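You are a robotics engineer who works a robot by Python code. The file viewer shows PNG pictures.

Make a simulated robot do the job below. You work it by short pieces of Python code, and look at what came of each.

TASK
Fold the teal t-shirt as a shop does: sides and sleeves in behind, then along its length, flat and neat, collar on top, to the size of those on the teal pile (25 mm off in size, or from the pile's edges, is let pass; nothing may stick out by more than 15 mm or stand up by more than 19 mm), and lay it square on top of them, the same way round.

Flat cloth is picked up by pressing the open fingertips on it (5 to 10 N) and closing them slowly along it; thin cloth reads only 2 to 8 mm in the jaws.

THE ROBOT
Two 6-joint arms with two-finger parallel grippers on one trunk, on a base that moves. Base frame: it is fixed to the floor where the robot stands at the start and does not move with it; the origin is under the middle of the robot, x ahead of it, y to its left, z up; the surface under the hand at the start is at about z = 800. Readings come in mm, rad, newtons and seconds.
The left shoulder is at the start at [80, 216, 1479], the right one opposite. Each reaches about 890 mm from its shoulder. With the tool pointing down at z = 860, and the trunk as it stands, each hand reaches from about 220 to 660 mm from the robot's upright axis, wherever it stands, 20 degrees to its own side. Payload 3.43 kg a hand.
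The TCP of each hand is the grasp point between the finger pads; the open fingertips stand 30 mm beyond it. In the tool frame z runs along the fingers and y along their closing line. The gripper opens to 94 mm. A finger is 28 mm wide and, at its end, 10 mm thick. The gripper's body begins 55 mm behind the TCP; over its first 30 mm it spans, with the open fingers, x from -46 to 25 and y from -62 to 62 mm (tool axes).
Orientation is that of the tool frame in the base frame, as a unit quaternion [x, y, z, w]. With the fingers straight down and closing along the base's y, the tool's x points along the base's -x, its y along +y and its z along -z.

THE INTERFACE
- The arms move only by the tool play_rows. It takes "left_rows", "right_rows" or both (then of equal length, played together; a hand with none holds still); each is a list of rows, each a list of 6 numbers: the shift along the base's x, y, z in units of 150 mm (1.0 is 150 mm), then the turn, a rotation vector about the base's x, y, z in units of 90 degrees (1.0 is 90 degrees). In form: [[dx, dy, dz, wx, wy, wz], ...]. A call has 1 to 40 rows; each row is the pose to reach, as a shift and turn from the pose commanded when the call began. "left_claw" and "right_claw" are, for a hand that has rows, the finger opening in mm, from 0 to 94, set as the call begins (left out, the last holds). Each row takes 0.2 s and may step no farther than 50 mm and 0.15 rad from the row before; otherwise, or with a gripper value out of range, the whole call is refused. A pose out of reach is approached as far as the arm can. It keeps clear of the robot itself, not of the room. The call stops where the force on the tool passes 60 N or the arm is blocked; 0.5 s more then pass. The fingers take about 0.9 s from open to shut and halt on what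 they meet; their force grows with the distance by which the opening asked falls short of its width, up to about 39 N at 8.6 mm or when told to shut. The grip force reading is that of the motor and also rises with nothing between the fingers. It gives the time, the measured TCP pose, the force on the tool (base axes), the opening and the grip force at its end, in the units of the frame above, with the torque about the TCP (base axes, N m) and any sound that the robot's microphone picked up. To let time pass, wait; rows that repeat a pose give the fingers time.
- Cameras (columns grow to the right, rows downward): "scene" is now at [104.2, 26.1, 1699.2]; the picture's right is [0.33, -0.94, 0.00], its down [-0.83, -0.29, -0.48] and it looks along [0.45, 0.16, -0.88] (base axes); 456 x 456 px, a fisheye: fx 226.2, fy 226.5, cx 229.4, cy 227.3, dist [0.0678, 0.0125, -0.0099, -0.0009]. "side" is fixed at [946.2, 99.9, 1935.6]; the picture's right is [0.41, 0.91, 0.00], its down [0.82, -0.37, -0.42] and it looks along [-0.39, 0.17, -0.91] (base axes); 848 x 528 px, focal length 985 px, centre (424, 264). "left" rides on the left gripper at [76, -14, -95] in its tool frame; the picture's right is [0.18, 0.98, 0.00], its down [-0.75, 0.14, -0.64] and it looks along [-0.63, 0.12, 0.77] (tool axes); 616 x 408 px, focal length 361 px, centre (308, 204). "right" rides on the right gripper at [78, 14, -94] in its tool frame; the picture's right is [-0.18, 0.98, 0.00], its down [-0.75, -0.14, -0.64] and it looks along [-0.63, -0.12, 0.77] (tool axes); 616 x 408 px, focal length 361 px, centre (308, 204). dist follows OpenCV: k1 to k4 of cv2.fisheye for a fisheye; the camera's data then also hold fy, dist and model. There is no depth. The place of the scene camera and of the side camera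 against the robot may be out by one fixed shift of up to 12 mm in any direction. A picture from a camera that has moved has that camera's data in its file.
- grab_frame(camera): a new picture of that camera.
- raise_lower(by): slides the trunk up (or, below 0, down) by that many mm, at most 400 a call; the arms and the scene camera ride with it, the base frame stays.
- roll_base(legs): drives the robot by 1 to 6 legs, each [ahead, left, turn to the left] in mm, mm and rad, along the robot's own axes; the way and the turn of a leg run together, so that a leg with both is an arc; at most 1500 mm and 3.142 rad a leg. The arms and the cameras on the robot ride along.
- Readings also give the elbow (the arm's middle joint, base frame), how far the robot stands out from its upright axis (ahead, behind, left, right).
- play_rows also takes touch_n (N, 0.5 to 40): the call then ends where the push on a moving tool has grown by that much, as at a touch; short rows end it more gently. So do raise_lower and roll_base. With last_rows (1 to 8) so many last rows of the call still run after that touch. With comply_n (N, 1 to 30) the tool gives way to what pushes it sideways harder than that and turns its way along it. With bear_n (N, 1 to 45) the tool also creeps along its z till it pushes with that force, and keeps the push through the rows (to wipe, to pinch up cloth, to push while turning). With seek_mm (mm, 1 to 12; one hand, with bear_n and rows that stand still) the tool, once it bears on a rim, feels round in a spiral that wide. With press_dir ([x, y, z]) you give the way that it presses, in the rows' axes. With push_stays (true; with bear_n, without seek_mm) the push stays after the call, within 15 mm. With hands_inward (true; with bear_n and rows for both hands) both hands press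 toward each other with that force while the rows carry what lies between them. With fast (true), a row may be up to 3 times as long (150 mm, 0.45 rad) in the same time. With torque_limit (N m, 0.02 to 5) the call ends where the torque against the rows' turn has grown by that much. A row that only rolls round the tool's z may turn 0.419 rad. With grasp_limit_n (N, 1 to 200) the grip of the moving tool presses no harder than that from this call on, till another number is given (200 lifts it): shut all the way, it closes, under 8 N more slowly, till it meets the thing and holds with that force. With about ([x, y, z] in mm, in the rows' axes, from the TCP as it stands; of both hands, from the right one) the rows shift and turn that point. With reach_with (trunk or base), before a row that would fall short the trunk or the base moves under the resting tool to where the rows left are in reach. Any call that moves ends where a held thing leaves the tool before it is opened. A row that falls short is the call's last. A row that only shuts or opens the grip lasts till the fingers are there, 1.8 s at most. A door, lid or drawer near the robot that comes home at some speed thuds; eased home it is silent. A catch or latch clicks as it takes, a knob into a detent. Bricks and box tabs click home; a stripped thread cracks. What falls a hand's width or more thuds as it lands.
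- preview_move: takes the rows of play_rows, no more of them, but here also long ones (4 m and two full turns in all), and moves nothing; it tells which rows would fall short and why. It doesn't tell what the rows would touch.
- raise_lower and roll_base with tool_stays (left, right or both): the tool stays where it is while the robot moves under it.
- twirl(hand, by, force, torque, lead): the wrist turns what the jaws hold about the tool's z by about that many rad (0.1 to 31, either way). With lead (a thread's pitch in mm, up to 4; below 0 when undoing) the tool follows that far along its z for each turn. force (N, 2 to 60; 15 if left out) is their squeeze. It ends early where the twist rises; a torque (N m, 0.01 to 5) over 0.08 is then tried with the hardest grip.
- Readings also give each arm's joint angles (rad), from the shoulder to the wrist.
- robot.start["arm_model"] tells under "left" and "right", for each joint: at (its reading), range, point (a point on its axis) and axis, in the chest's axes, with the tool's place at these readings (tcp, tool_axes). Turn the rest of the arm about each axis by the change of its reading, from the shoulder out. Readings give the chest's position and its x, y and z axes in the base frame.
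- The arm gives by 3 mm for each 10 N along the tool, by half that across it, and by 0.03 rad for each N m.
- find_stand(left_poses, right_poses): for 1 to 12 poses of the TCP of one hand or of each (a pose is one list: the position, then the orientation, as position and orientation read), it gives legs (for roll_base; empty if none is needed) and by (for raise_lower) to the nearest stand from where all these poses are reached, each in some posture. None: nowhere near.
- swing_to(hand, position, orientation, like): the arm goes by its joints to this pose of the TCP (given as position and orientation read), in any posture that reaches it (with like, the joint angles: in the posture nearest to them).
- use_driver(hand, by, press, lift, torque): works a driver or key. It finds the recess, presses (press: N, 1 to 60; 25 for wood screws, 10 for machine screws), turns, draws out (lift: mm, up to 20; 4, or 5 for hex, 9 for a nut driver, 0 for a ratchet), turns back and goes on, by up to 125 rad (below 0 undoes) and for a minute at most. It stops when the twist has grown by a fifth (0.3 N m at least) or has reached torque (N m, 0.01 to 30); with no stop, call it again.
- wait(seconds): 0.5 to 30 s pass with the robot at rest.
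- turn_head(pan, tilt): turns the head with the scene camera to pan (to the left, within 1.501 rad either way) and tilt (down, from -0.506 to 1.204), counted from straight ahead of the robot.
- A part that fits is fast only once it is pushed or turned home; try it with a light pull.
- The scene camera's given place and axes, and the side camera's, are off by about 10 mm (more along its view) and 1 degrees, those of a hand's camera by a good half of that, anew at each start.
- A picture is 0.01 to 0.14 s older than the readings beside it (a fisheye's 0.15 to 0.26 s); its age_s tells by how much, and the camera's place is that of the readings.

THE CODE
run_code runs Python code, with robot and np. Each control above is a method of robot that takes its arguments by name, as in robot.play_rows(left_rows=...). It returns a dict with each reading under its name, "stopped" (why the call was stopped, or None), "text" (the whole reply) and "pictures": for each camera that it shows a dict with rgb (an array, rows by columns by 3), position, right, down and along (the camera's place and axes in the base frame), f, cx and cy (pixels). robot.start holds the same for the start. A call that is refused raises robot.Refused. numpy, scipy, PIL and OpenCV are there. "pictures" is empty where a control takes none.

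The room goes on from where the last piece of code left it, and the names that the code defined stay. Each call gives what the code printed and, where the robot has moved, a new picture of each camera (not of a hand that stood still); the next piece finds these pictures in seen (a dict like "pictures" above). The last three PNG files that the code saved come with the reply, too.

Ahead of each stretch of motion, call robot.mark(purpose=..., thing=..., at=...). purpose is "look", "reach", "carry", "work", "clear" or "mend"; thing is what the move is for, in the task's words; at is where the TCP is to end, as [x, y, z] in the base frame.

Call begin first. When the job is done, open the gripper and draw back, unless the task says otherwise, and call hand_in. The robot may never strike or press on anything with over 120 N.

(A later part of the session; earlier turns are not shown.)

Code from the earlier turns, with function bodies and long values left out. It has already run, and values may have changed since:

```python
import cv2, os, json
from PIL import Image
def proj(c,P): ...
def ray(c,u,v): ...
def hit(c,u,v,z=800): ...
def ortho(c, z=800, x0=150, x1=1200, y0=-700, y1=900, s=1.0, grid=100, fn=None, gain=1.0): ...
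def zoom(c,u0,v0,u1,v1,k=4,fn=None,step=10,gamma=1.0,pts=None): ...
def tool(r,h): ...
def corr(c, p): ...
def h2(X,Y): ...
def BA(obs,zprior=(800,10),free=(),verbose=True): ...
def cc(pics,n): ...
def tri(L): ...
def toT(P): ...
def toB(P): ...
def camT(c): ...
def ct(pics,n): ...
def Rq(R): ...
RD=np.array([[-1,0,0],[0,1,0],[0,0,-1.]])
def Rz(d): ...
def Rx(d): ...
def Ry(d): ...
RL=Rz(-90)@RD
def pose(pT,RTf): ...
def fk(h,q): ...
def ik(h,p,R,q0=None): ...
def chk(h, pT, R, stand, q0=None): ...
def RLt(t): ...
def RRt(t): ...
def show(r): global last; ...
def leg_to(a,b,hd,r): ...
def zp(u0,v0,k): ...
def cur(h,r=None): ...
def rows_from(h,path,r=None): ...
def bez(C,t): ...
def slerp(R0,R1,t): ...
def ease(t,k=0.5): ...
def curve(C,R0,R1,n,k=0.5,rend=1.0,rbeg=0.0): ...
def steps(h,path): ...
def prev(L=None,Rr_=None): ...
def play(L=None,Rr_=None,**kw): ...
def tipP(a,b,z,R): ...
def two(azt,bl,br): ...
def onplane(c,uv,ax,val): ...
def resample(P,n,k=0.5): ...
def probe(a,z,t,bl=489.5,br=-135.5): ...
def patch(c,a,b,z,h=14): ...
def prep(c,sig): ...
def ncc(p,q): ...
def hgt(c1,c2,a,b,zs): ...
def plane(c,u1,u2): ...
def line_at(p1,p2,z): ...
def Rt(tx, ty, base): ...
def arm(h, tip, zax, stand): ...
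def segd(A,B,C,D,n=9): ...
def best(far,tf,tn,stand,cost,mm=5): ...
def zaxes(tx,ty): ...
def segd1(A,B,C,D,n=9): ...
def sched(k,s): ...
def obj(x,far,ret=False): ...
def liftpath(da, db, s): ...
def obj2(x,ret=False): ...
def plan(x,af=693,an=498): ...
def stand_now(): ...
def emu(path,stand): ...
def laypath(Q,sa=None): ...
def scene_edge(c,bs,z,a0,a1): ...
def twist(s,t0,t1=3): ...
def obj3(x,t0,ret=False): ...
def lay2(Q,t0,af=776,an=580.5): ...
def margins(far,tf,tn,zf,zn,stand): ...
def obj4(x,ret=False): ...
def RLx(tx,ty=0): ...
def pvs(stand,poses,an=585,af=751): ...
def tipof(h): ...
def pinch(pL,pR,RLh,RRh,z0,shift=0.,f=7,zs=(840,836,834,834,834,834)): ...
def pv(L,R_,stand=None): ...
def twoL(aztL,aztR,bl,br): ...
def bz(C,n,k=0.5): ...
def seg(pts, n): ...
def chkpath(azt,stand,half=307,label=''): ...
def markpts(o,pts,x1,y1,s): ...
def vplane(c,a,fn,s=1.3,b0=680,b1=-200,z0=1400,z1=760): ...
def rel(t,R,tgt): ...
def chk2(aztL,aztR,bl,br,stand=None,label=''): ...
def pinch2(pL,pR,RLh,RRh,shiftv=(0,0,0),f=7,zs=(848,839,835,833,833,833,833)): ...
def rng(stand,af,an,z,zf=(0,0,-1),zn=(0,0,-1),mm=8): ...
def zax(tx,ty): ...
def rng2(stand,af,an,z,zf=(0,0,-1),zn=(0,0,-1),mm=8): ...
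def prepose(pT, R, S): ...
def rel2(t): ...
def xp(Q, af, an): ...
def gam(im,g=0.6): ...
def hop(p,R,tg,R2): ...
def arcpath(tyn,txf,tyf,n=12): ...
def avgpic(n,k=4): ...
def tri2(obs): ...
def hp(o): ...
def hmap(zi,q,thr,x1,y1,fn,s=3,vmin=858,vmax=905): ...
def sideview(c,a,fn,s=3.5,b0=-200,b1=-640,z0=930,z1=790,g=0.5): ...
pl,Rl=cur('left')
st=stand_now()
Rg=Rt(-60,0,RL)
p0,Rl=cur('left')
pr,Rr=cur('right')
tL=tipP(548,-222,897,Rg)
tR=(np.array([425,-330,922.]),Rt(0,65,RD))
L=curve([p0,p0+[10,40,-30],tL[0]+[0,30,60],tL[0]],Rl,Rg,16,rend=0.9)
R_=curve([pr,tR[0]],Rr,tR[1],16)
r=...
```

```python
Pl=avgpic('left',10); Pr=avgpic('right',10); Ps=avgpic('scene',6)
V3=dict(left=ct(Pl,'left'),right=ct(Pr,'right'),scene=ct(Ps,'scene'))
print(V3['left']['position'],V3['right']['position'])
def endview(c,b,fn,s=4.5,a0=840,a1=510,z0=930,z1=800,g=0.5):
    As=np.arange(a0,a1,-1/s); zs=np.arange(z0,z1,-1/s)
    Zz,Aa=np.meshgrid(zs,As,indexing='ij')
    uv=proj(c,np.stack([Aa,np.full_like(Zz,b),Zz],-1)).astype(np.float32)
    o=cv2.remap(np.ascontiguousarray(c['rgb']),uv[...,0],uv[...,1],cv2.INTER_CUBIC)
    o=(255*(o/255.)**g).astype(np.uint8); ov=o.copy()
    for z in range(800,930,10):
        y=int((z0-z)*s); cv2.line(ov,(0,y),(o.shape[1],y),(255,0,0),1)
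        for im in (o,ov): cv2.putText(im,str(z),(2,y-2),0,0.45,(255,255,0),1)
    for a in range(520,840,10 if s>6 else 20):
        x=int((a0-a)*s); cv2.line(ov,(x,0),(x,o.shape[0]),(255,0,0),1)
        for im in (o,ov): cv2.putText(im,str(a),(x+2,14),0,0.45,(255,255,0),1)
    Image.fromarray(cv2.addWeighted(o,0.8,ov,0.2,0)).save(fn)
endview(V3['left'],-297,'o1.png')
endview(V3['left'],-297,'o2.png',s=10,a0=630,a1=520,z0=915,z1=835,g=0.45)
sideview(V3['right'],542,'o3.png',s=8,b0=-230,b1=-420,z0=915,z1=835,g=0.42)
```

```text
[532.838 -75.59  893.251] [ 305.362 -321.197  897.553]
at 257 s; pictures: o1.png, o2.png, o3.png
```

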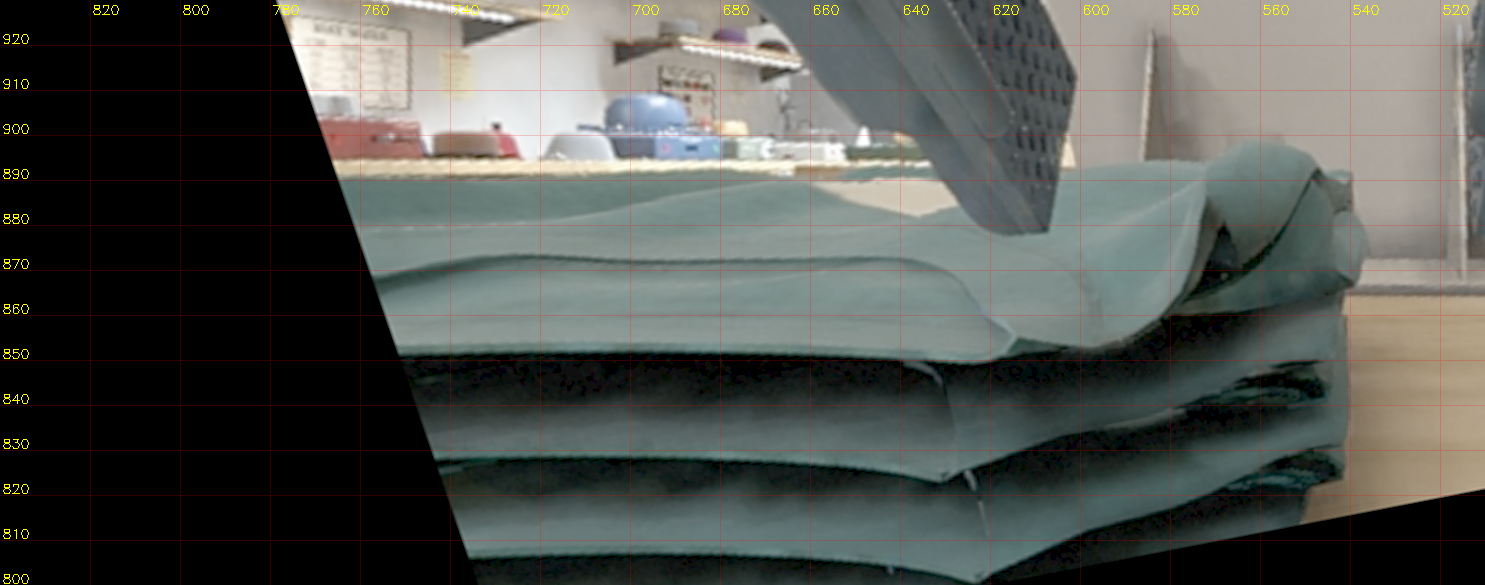

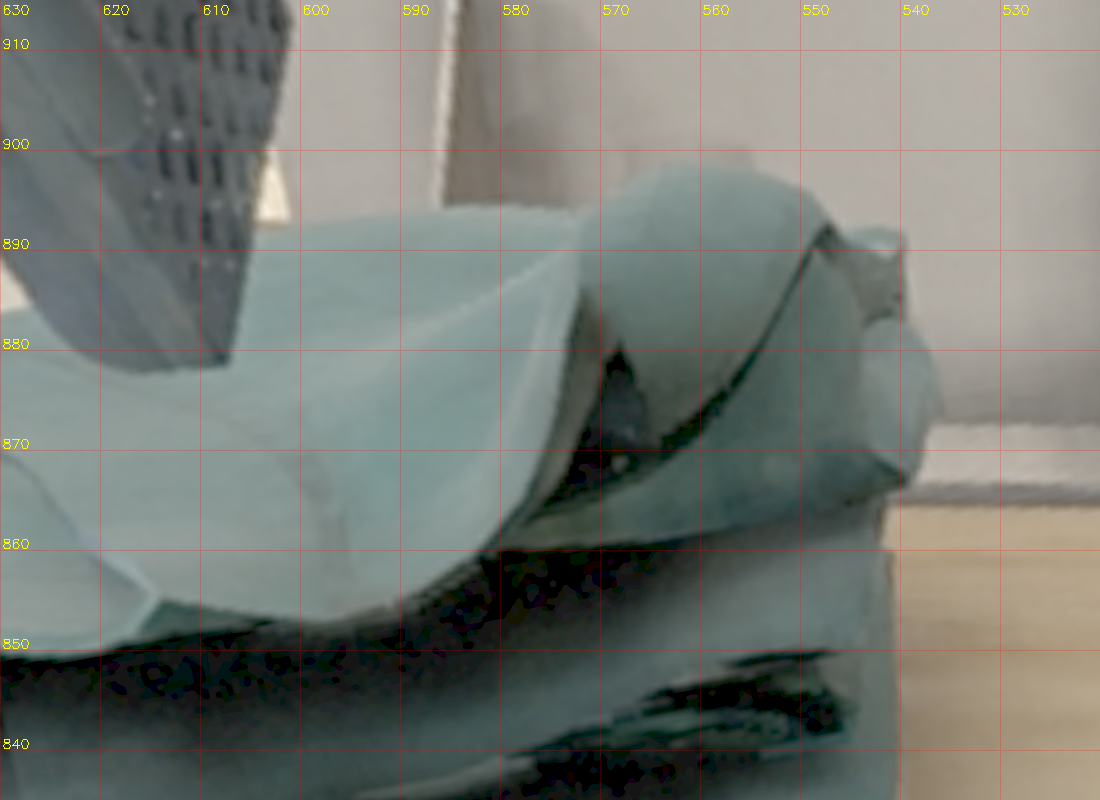

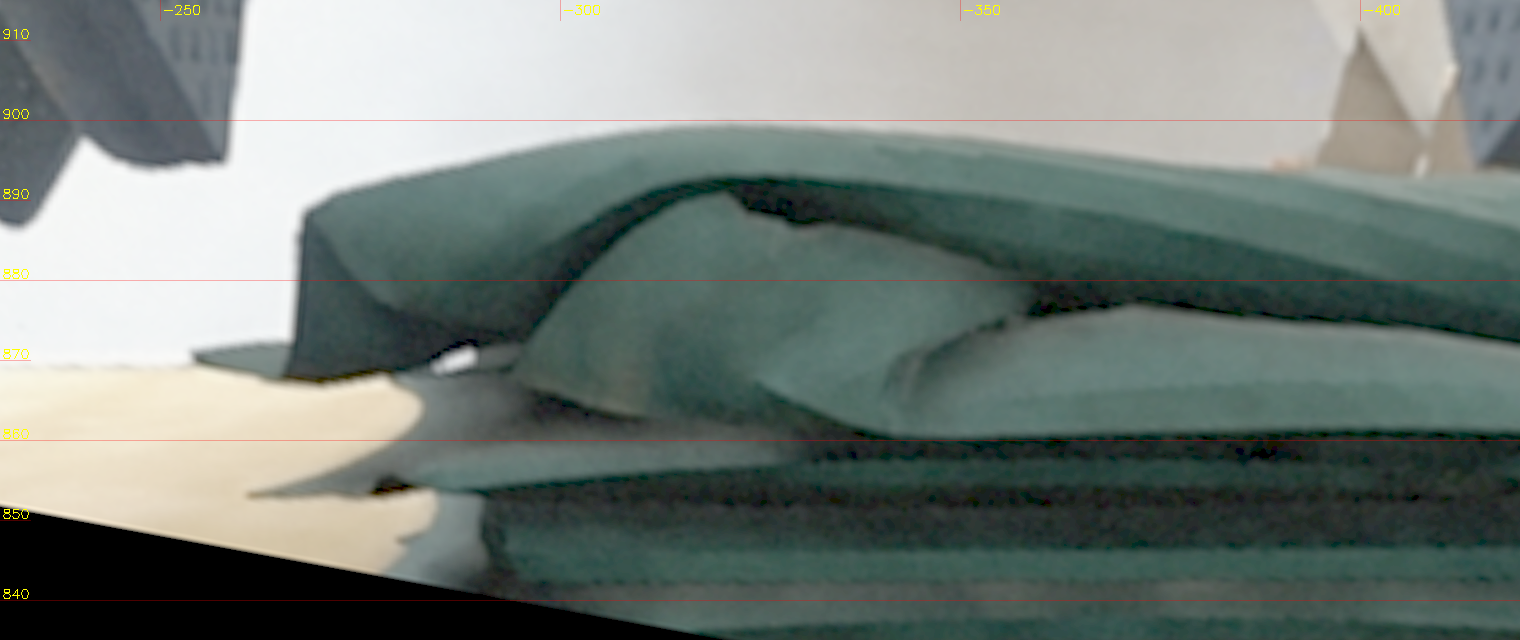

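```python
sideview(V3['right'],517,'o1.png',s=8,b0=-160,b1=-260,z0=950,z1=870,g=0.5)
print(tipof('left'),cur('left')[0],tipof('right'))
# triangulate the ear's features: (a,z on plane b=-297 from left cam) & (b,z on plane a=542 from right cam)
def feat(a,z1,b,z2):
    u1=proj(V3['left'],np.array([a,-297,z1])); u2=proj(V3['right'],np.array([542,b,z2]))
    return tri2([(V3['left'],*u1),(V3['right'],*u2)])
print('ear tip',feat(547.5,891,-320.5,891))
print('shoulder corner',feat(572,890,-268,888.5))
print('kink bottom',feat(539,866.5,-341,861))
print('Z front',feat(541,883,-359,879.5))
print('roll top',feat(560,898,-322,899))
print('base far end',feat(578,861,-294,868))
```

```text
[ 549.753 -223.88   895.895] [ 549.816 -197.845  910.8  ] [ 454.147 -330.765  907.78 ]
ear tip (array([ 549.1, -320.5,  890.8]), [0.0, 0.0])
shoulder corner (array([ 565.9, -262.7,  889. ]), [1.5, 1.5])
kink bottom (array([ 540.2, -340.8,  861.2]), [0.0, 0.0])
Z front (array([ 543.3, -359.2,  879.8]), [0.4, 0.4])
roll top (array([ 563.1, -322.1,  898.8]), [0.3, 0.3])
base far end (array([ 576.6, -289.9,  862.9]), [0.8, 0.8])
at 257 s; pictures: o1.png
```

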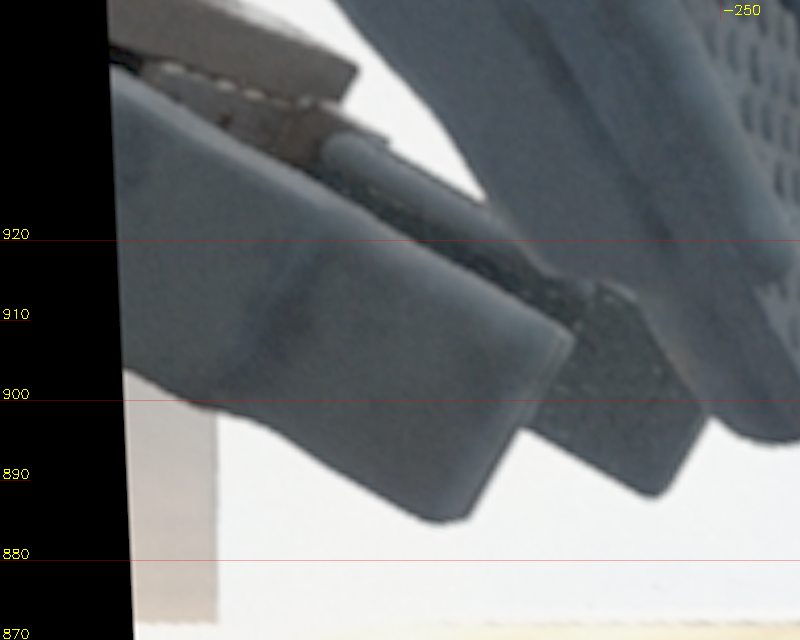

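```python
def Rsp(p):
    z=np.array([np.cos(np.radians(p)),0,-np.sin(np.radians(p))]); x=np.array([0,-1.,0]); return np.c_[x,np.cross(z,x),z]
OP=40; RS=Rsp(12); print(RS.round(2))
dn=RS[:,1]*np.sign(-RS[2,1])
def spat(a,b,z): return (np.array([a,b,z],float)-dn*(OP/2+10)-30*RS[:,2],RS)   # bottom corner of the lower finger's tip
pr,Rr=cur('right')
e=spat(520,-388,882)
A=curve([pr,pr+[20,-30,0],e[0]],Rr,RS,13)
B=[spat(535,-388,880),spat(546,-388,878.5),spat(551,-387,875),spat(552,-383,873.5)]
C=[spat(552,b,z) for b,z in [(-372,873),(-358,873),(-344,873),(-330,872.5),(-316,872),(-302,871.5),(-288,871),(-274,871),(-262,871)]]
print(steps('right',A+B+C))
r=robot.preview_move(right_rows=rows_from('right',A+B+C)); print(r['text'][:700])
```

```text
[[ 0.   -0.21  0.98]
 [-1.   -0.    0.  ]
 [ 0.   -0.98 -0.21]]
[15.133  0.122]
every row is in reach
at 257 s; pictures: scene, side
```

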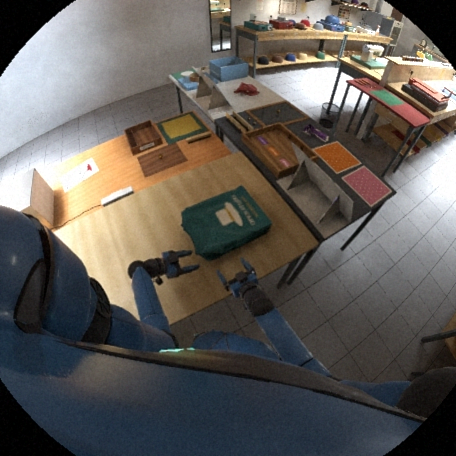

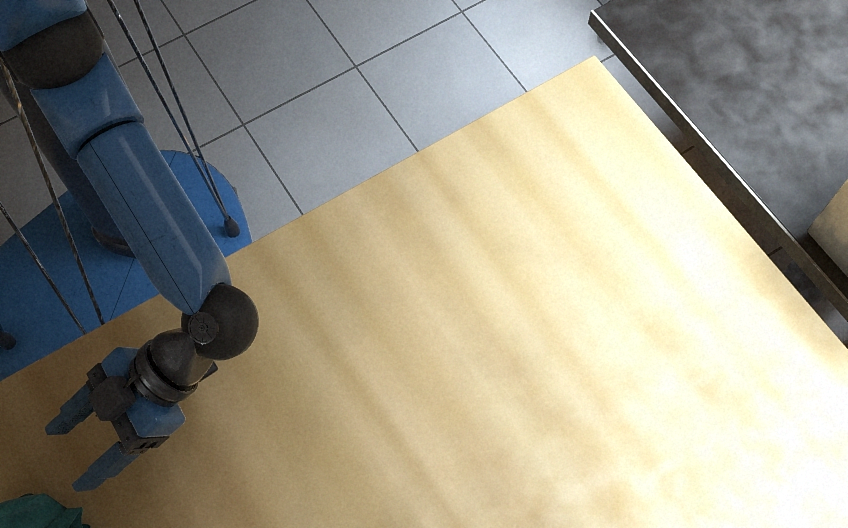

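```python
robot.mark(purpose='mend',thing="teal t-shirt (curled hem corner)",at=list(map(float,toB(B[0][0]))))
r=play(None,A+[B[0]],right_claw=OP)
Pl=avgpic('left',6); Pr=avgpic('right',6)
endview(ct(Pl,'left'),-374,'o1.png',s=8,a0=620,a1=470,z0=935,z1=835,g=0.45)
gam(Image.fromarray(Pr['right']['rgb']).rotate(90,expand=True).resize((816,1232),Image.LANCZOS),0.5).save('o2.png')
```

```text
t 260.0 stopped None
left T [ 550.3 -197.8  910.5] zax [-0.   -0.87 -0.5 ] F [-2.1 -0.6 -1.1] gap 59.5 grip 0.0 q [0.815, -0.148, 0.0, 1.422, 1.065, -1.443, -1.84]
right T [ 511.9 -388.   916.2] zax [ 0.98  0.01 -0.21] F [-1.7 -0.4 -1.6] gap 40.0 grip 0.1 q [-0.618, 0.164, 0.0, 0.873, -0.52, 0.365, -1.115]
base T [  64.  -118.8] head -45.53 chest z 1504.6
at 260 s; pictures: scene, right, side, o1.png, o2.png
```

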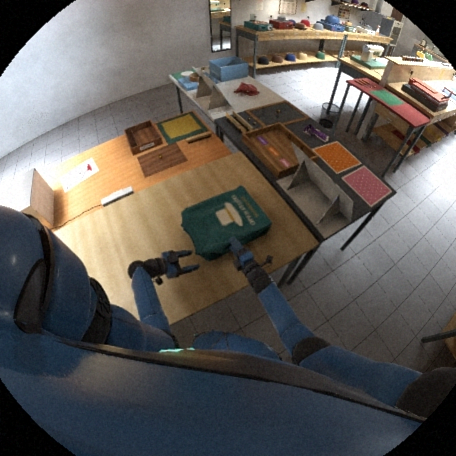

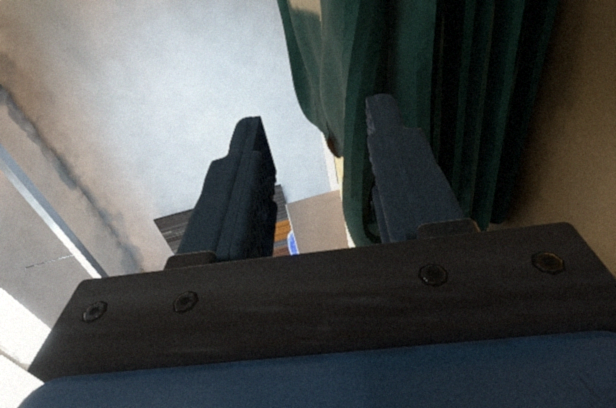

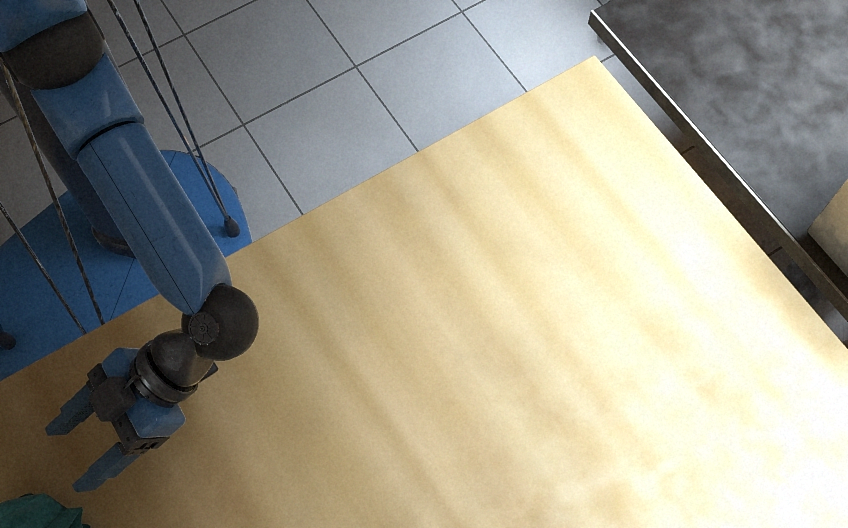

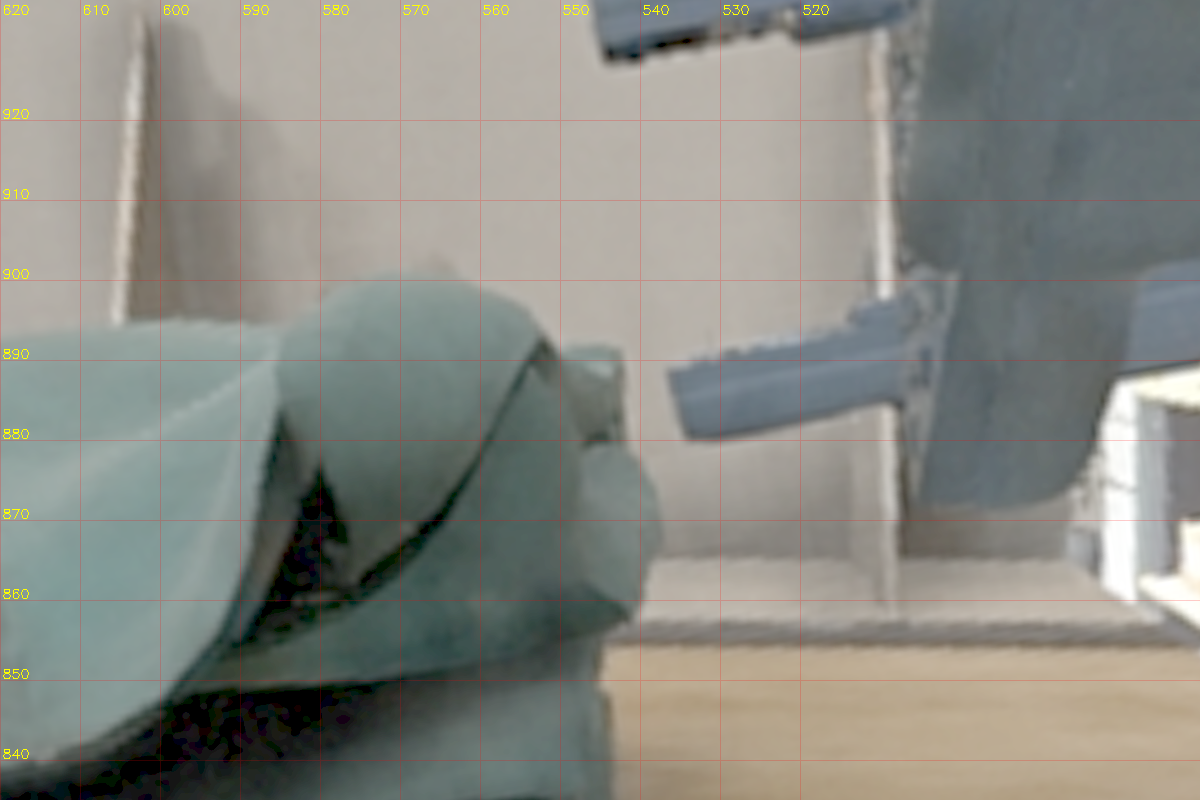

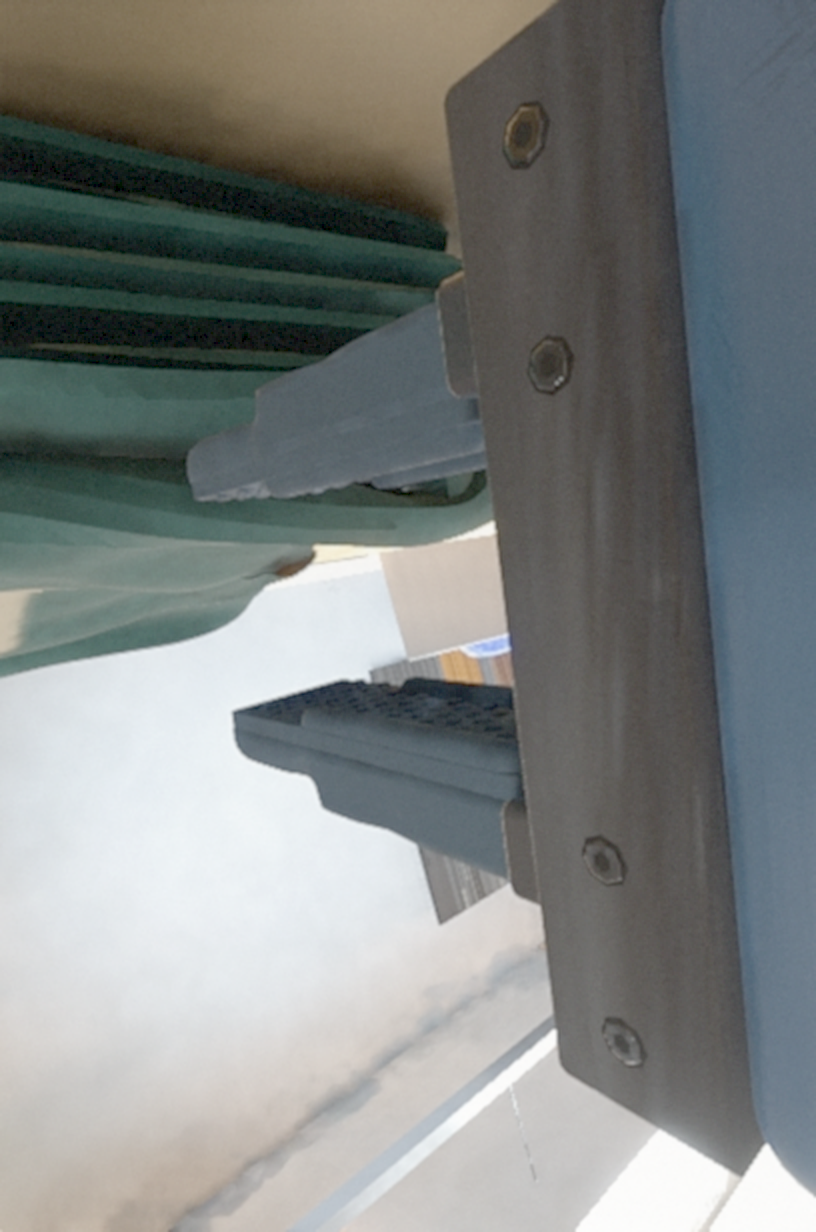

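```python
B=[spat(540,-388,877),spat(545,-388,874.5),spat(550,-386,873),spat(551.5,-380,872.5)]
C=[spat(552,b,z) for b,z in [(-370,872.5),(-358,872.5),(-346,872.5),(-334,872),(-322,872),(-310,871.5),(-298,871),(-286,870.5),(-274,870.5),(-263,870.5)]]
E=[spat(547,-257,871),spat(535,-255,873),spat(515,-262,876)]
r=robot.preview_move(right_rows=rows_from('right',B+C+E)); print(r['text'][:500])
if 'every row' in r['text']:
    robot.mark(purpose='mend',thing="teal t-shirt (brush the hem corner flat)",at=list(map(float,toB(C[-1][0]))))
    r=play(None,B+C[:7])
    Pl=avgpic('left',6); Pr=avgpic('right',6)
    endview(ct(Pl,'left'),-297,'o1.png',s=8,a0=620,a1=480,z0=935,z1=835,g=0.45)
    gam(Image.fromarray(Pr['right']['rgb']).rotate(-90,expand=True).resize((816,1232),Image.LANCZOS),0.5).save('o2.png')
```

```text
right hand would fall short: row 16 (row 16: the arm would meet the robot's body; short by 8.0 mm and 0.0 rad; another posture of the arm reaches the last pose; with reach_with the robot looks for a place from which the rows are in reach)
at 260 s; pictures: scene, side
```

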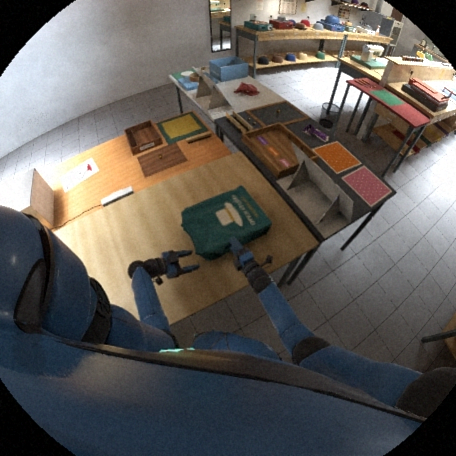

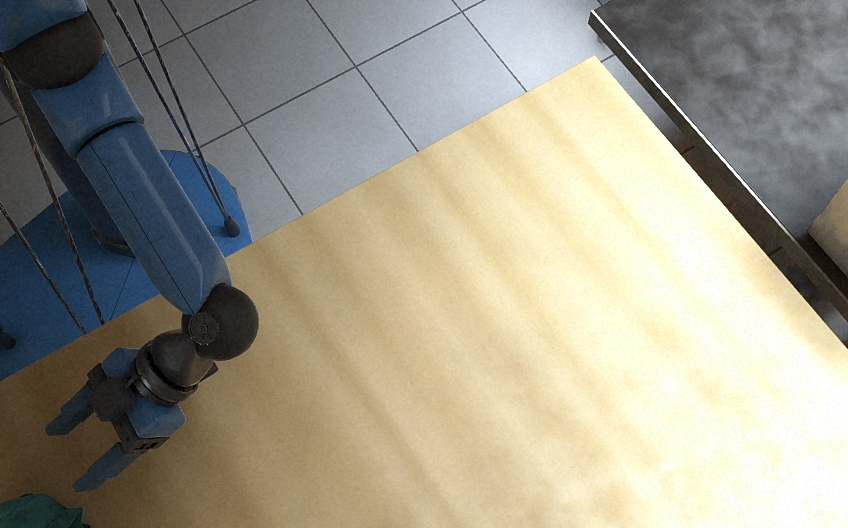

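```python
robot.mark(purpose='mend',thing="teal t-shirt (brush the hem corner flat)",at=list(map(float,toB(C[6][0]))))
r=play(None,B+C[:7])
Pl=avgpic('left',6); Pr=avgpic('right',6)
endview(ct(Pl,'left'),-297,'o1.png',s=8,a0=620,a1=480,z0=935,z1=835,g=0.45)
sideview(ct(Pr,'right'),545,'o2.png',s=6,b0=-230,b1=-420,z0=925,z1=835,g=0.42)
```

```text
t 262.5 stopped None
left T [ 549.8 -197.5  910.9] zax [-0.   -0.87 -0.5 ] F [-1.9 -0.2 -1. ] gap 59.5 grip 0.1 q [0.815, -0.148, 0.0, 1.422, 1.065, -1.443, -1.84]
right T [ 528.1 -298.   906.3] zax [ 0.98 -0.   -0.21] F [-1.  -0.3 -1.5] gap 40.0 grip 0.0 q [-0.878, 0.246, 0.0, 0.712, 0.216, 0.41, -1.749]
base T [  64.  -118.8] head -45.53 chest z 1504.6
at 263 s; pictures: scene, right, side, o1.png, o2.png
```

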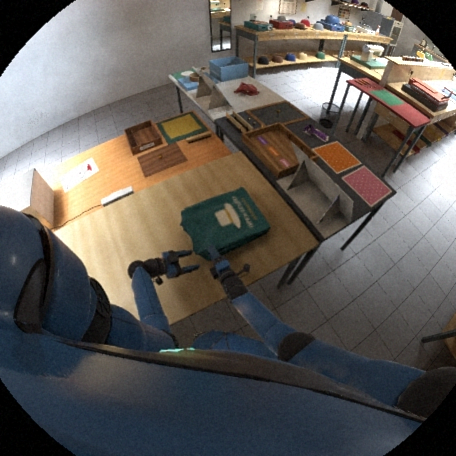

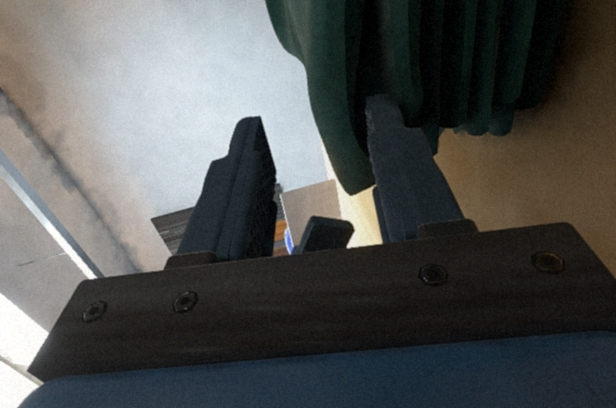

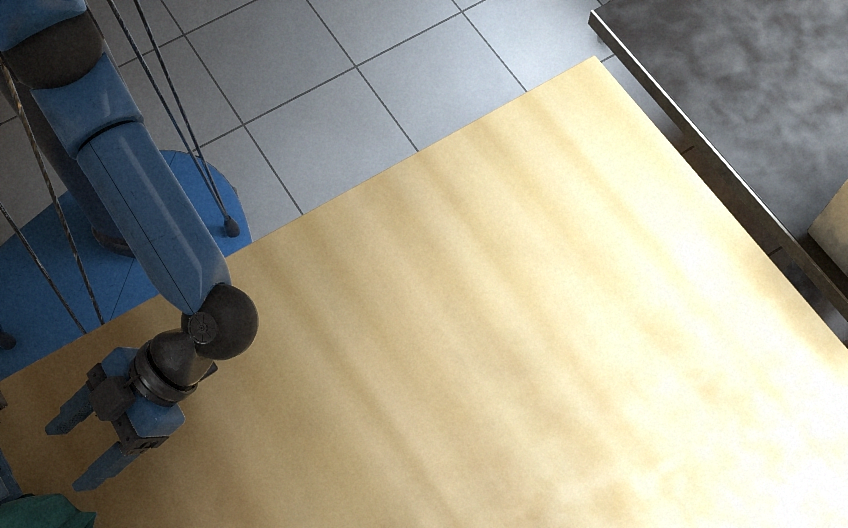

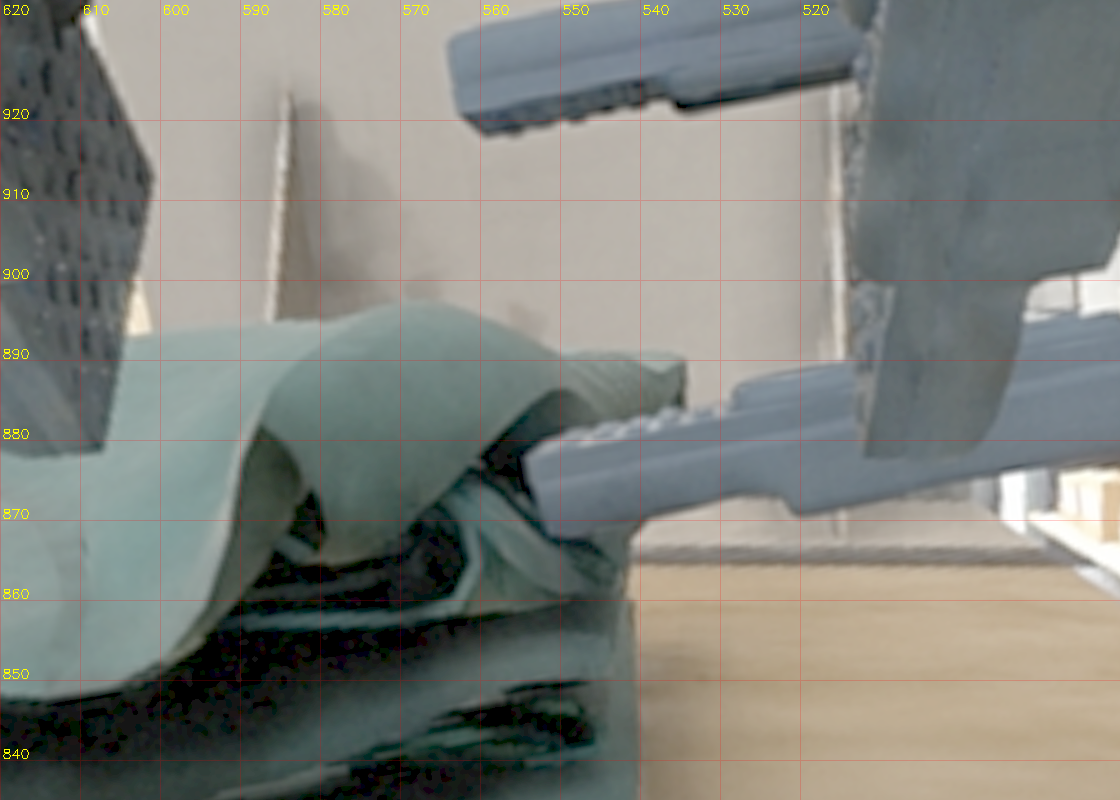

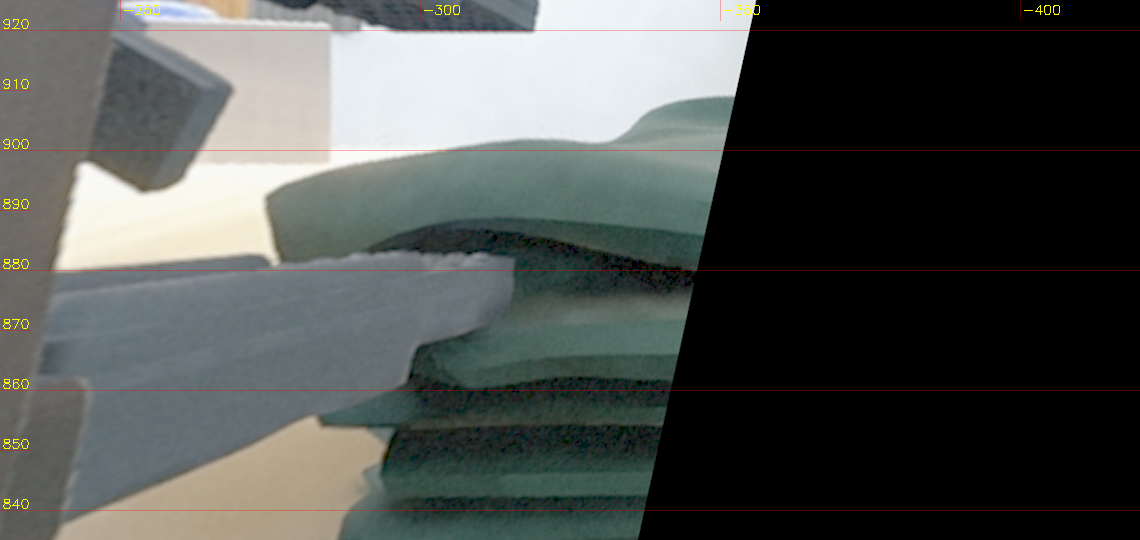

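```python
pr,Rr=cur('right')
E=[spat(549,-298,873.5),spat(541,-298,875),spat(528,-299,877)]
tR=(np.array([425,-400,922.]),Rt(0,65,RD))
F=curve([E[-1][0],E[-1][0]+[-40,-15,5],tR[0]],RS,tR[1],13)
print(steps('right',E+F))
r=robot.preview_move(right_rows=rows_from('right',E+F)); print(r['text'][:500])
if 'every row' in r['text']:
    robot.mark(purpose='clear',thing="teal t-shirt",at=list(map(float,toB(tR[0]))))
    r=play(None,E); r=play(None,F,right_claw=94)
    Pl=avgpic('left',8); Pr=avgpic('right',8); Ps=avgpic('scene',8); Pd=avgpic('side',4)
    V4=dict(left=ct(Pl,'left'),right=ct(Pr,'right'),scene=ct(Ps,'scene'),side=ct(Pd,'side'))
    endview(V4['left'],-297,'o1.png')
    sideview(V4['right'],555,'o2.png',g=0.45)
    A_=ortho(V3['scene'],z=876,x0=480,x1=880,y0=-660,y1=-190,s=1.7,grid=50); B_=ortho(V4['scene'],z=876,x0=480,x1=880,y0=-660,y1=-190,s=1.7,grid=50)
    gam(Image.fromarray(np.hstack([A_,B_])),0.55).save('o3.png')
```

```text
[13.667  0.122]
right hand would fall short: row 12, 13, 14, 15, 16 (row 12: the arm can't take that pose from this posture; short by 11.0 mm and 0.087 rad; another posture of the arm reaches the last pose; with reach_with the robot looks for a place from which the rows are in reach)
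at 266 s; pictures: scene, side
```

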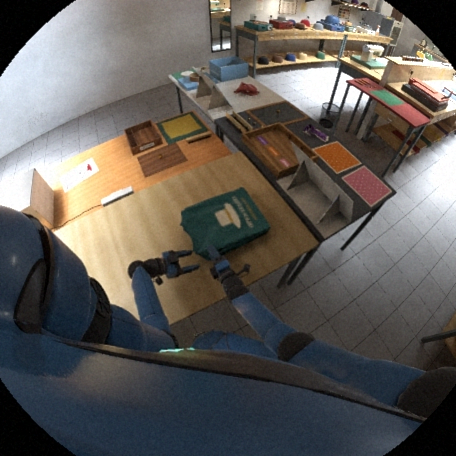

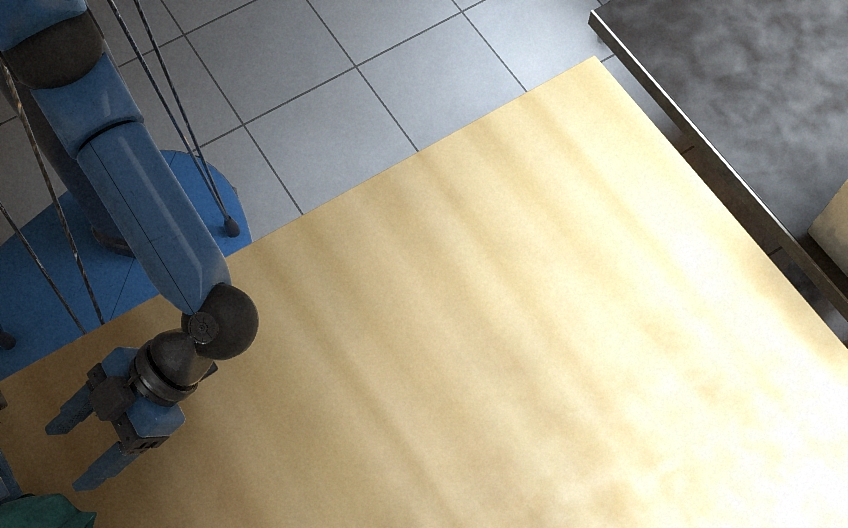

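```python
for ty,z,bb in [(65,922,-330),(65,922,-380),(70,925,-380),(74,935,-390)]:
    tR=(np.array([420,bb,z*1.]),Rt(0,ty,RD))
    mid=(np.array([450,-325,915.]),slerp(RS,Rt(0,ty,RD),0.6))
    F=curve([E[-1][0],np.array([455,-322,912.]),np.array([420,-325,z*1.])],RS,tR[1],13)
    if bb<-335: F+=curve([F[-1][0],tR[0]],tR[1],tR[1],4)
    r=robot.preview_move(right_rows=rows_from('right',E+F)); print(ty,bb,r['text'][:300])
```

```text
65 -330 every row is in reach
65 -380 right hand would fall short: row 17, 18, 19, 20 (row 17: joint 4 at its end (1 is at the shoulder); short by 10.0 mm and 0.035 rad; another posture of the arm reaches the last pose; with reach_with the robot looks for a place from which the rows are in reach)
70 -380 right hand would fall short: row 17, 18, 19, 20 (row 17: the arm can't take that pose from this posture; short by 9.0 mm and 0.0 rad; another posture of the arm reaches the last pose; with reach_with the robot looks for a place from which the rows are in reach)
74 -390 every row is in reach
at 266 s; pictures: scene, side
```

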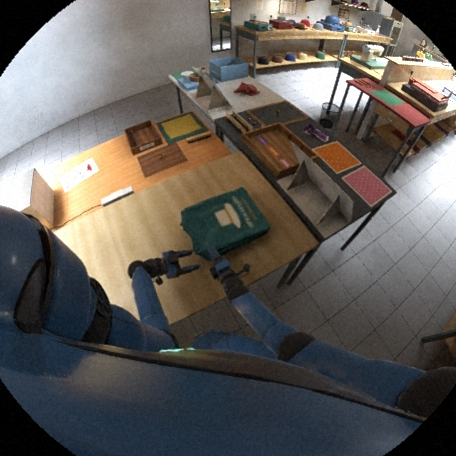

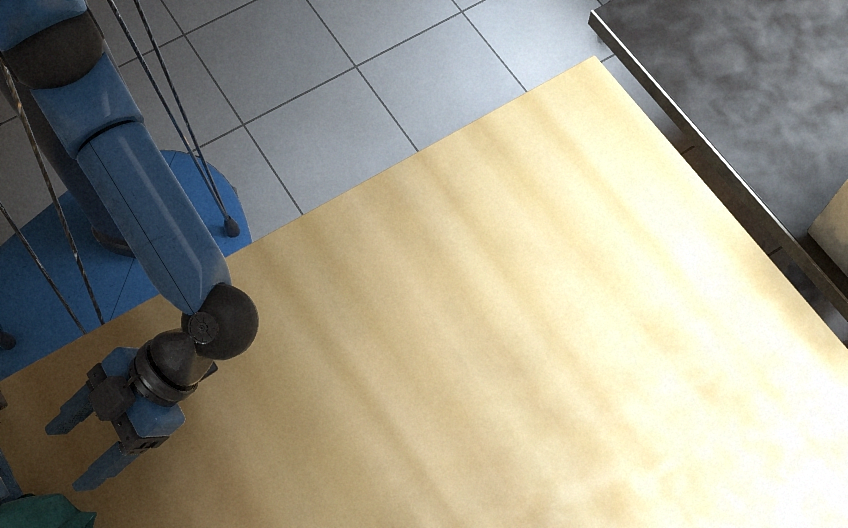

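```python
tR=(np.array([420,-325,922.]),Rt(0,65,RD))
F=curve([E[-1][0],np.array([455,-322,912.]),tR[0]],RS,tR[1],13)
robot.mark(purpose='clear',thing="teal t-shirt",at=list(map(float,toB(tR[0]))))
r=play(None,E+F[:4]); r=play(None,F[4:],right_claw=94)
Pl=avgpic('left',8); Pr=avgpic('right',8); Ps=avgpic('scene',8); Pd=avgpic('side',4)
V4=dict(left=ct(Pl,'left'),right=ct(Pr,'right'),scene=ct(Ps,'scene'),side=ct(Pd,'side'))
endview(V4['left'],-297,'o1.png')
sideview(V4['right'],555,'o2.png',g=0.45)
A_=ortho(V3['scene'],z=876,x0=480,x1=880,y0=-660,y1=-190,s=1.7,grid=50); B_=ortho(V4['scene'],z=876,x0=480,x1=880,y0=-660,y1=-190,s=1.7,grid=50)
gam(Image.fromarray(np.hstack([A_,B_])),0.55).save('o3.png')
```

```text
t 268.0 stopped None
left T [ 549.6 -197.8  911. ] zax [-0.   -0.87 -0.5 ] F [-1.9 -0.2 -1. ] gap 59.5 grip 0.1 q [0.815, -0.148, 0.0, 1.422, 1.065, -1.443, -1.84]
right T [ 479.1 -309.7  912.7] zax [ 0.96 -0.04 -0.27] F [-1.  -0.1 -1.9] gap 40.0 grip 0.1 q [-0.876, 0.035, 0.0, 1.072, 0.564, 0.22, -1.616]
base T [  63.9 -118.7] head -45.53 chest z 1504.6
t 270.1 stopped None
left T [ 549.4 -197.8  911.1] zax [-0.   -0.87 -0.5 ] F [-1.1 -0.8 -0.7] gap 59.5 grip 0.1 q [0.815, -0.148, 0.0, 1.424, 1.065, -1.445, -1.84]
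right T [ 421.4 -324.5  922.1] zax [ 0.91 -0.01 -0.41] F [-1.1  0.4 -2.2] gap 94.0 grip 0.1 q [-0.817, -0.161, 0.0, 1.412, 2.822, 0.11, -2.88]
base T [  64.  -118.8] head -45.53 chest z 1504.5
at 270 s; pictures: scene, right, side, o1.png, o2.png, o3.png
```

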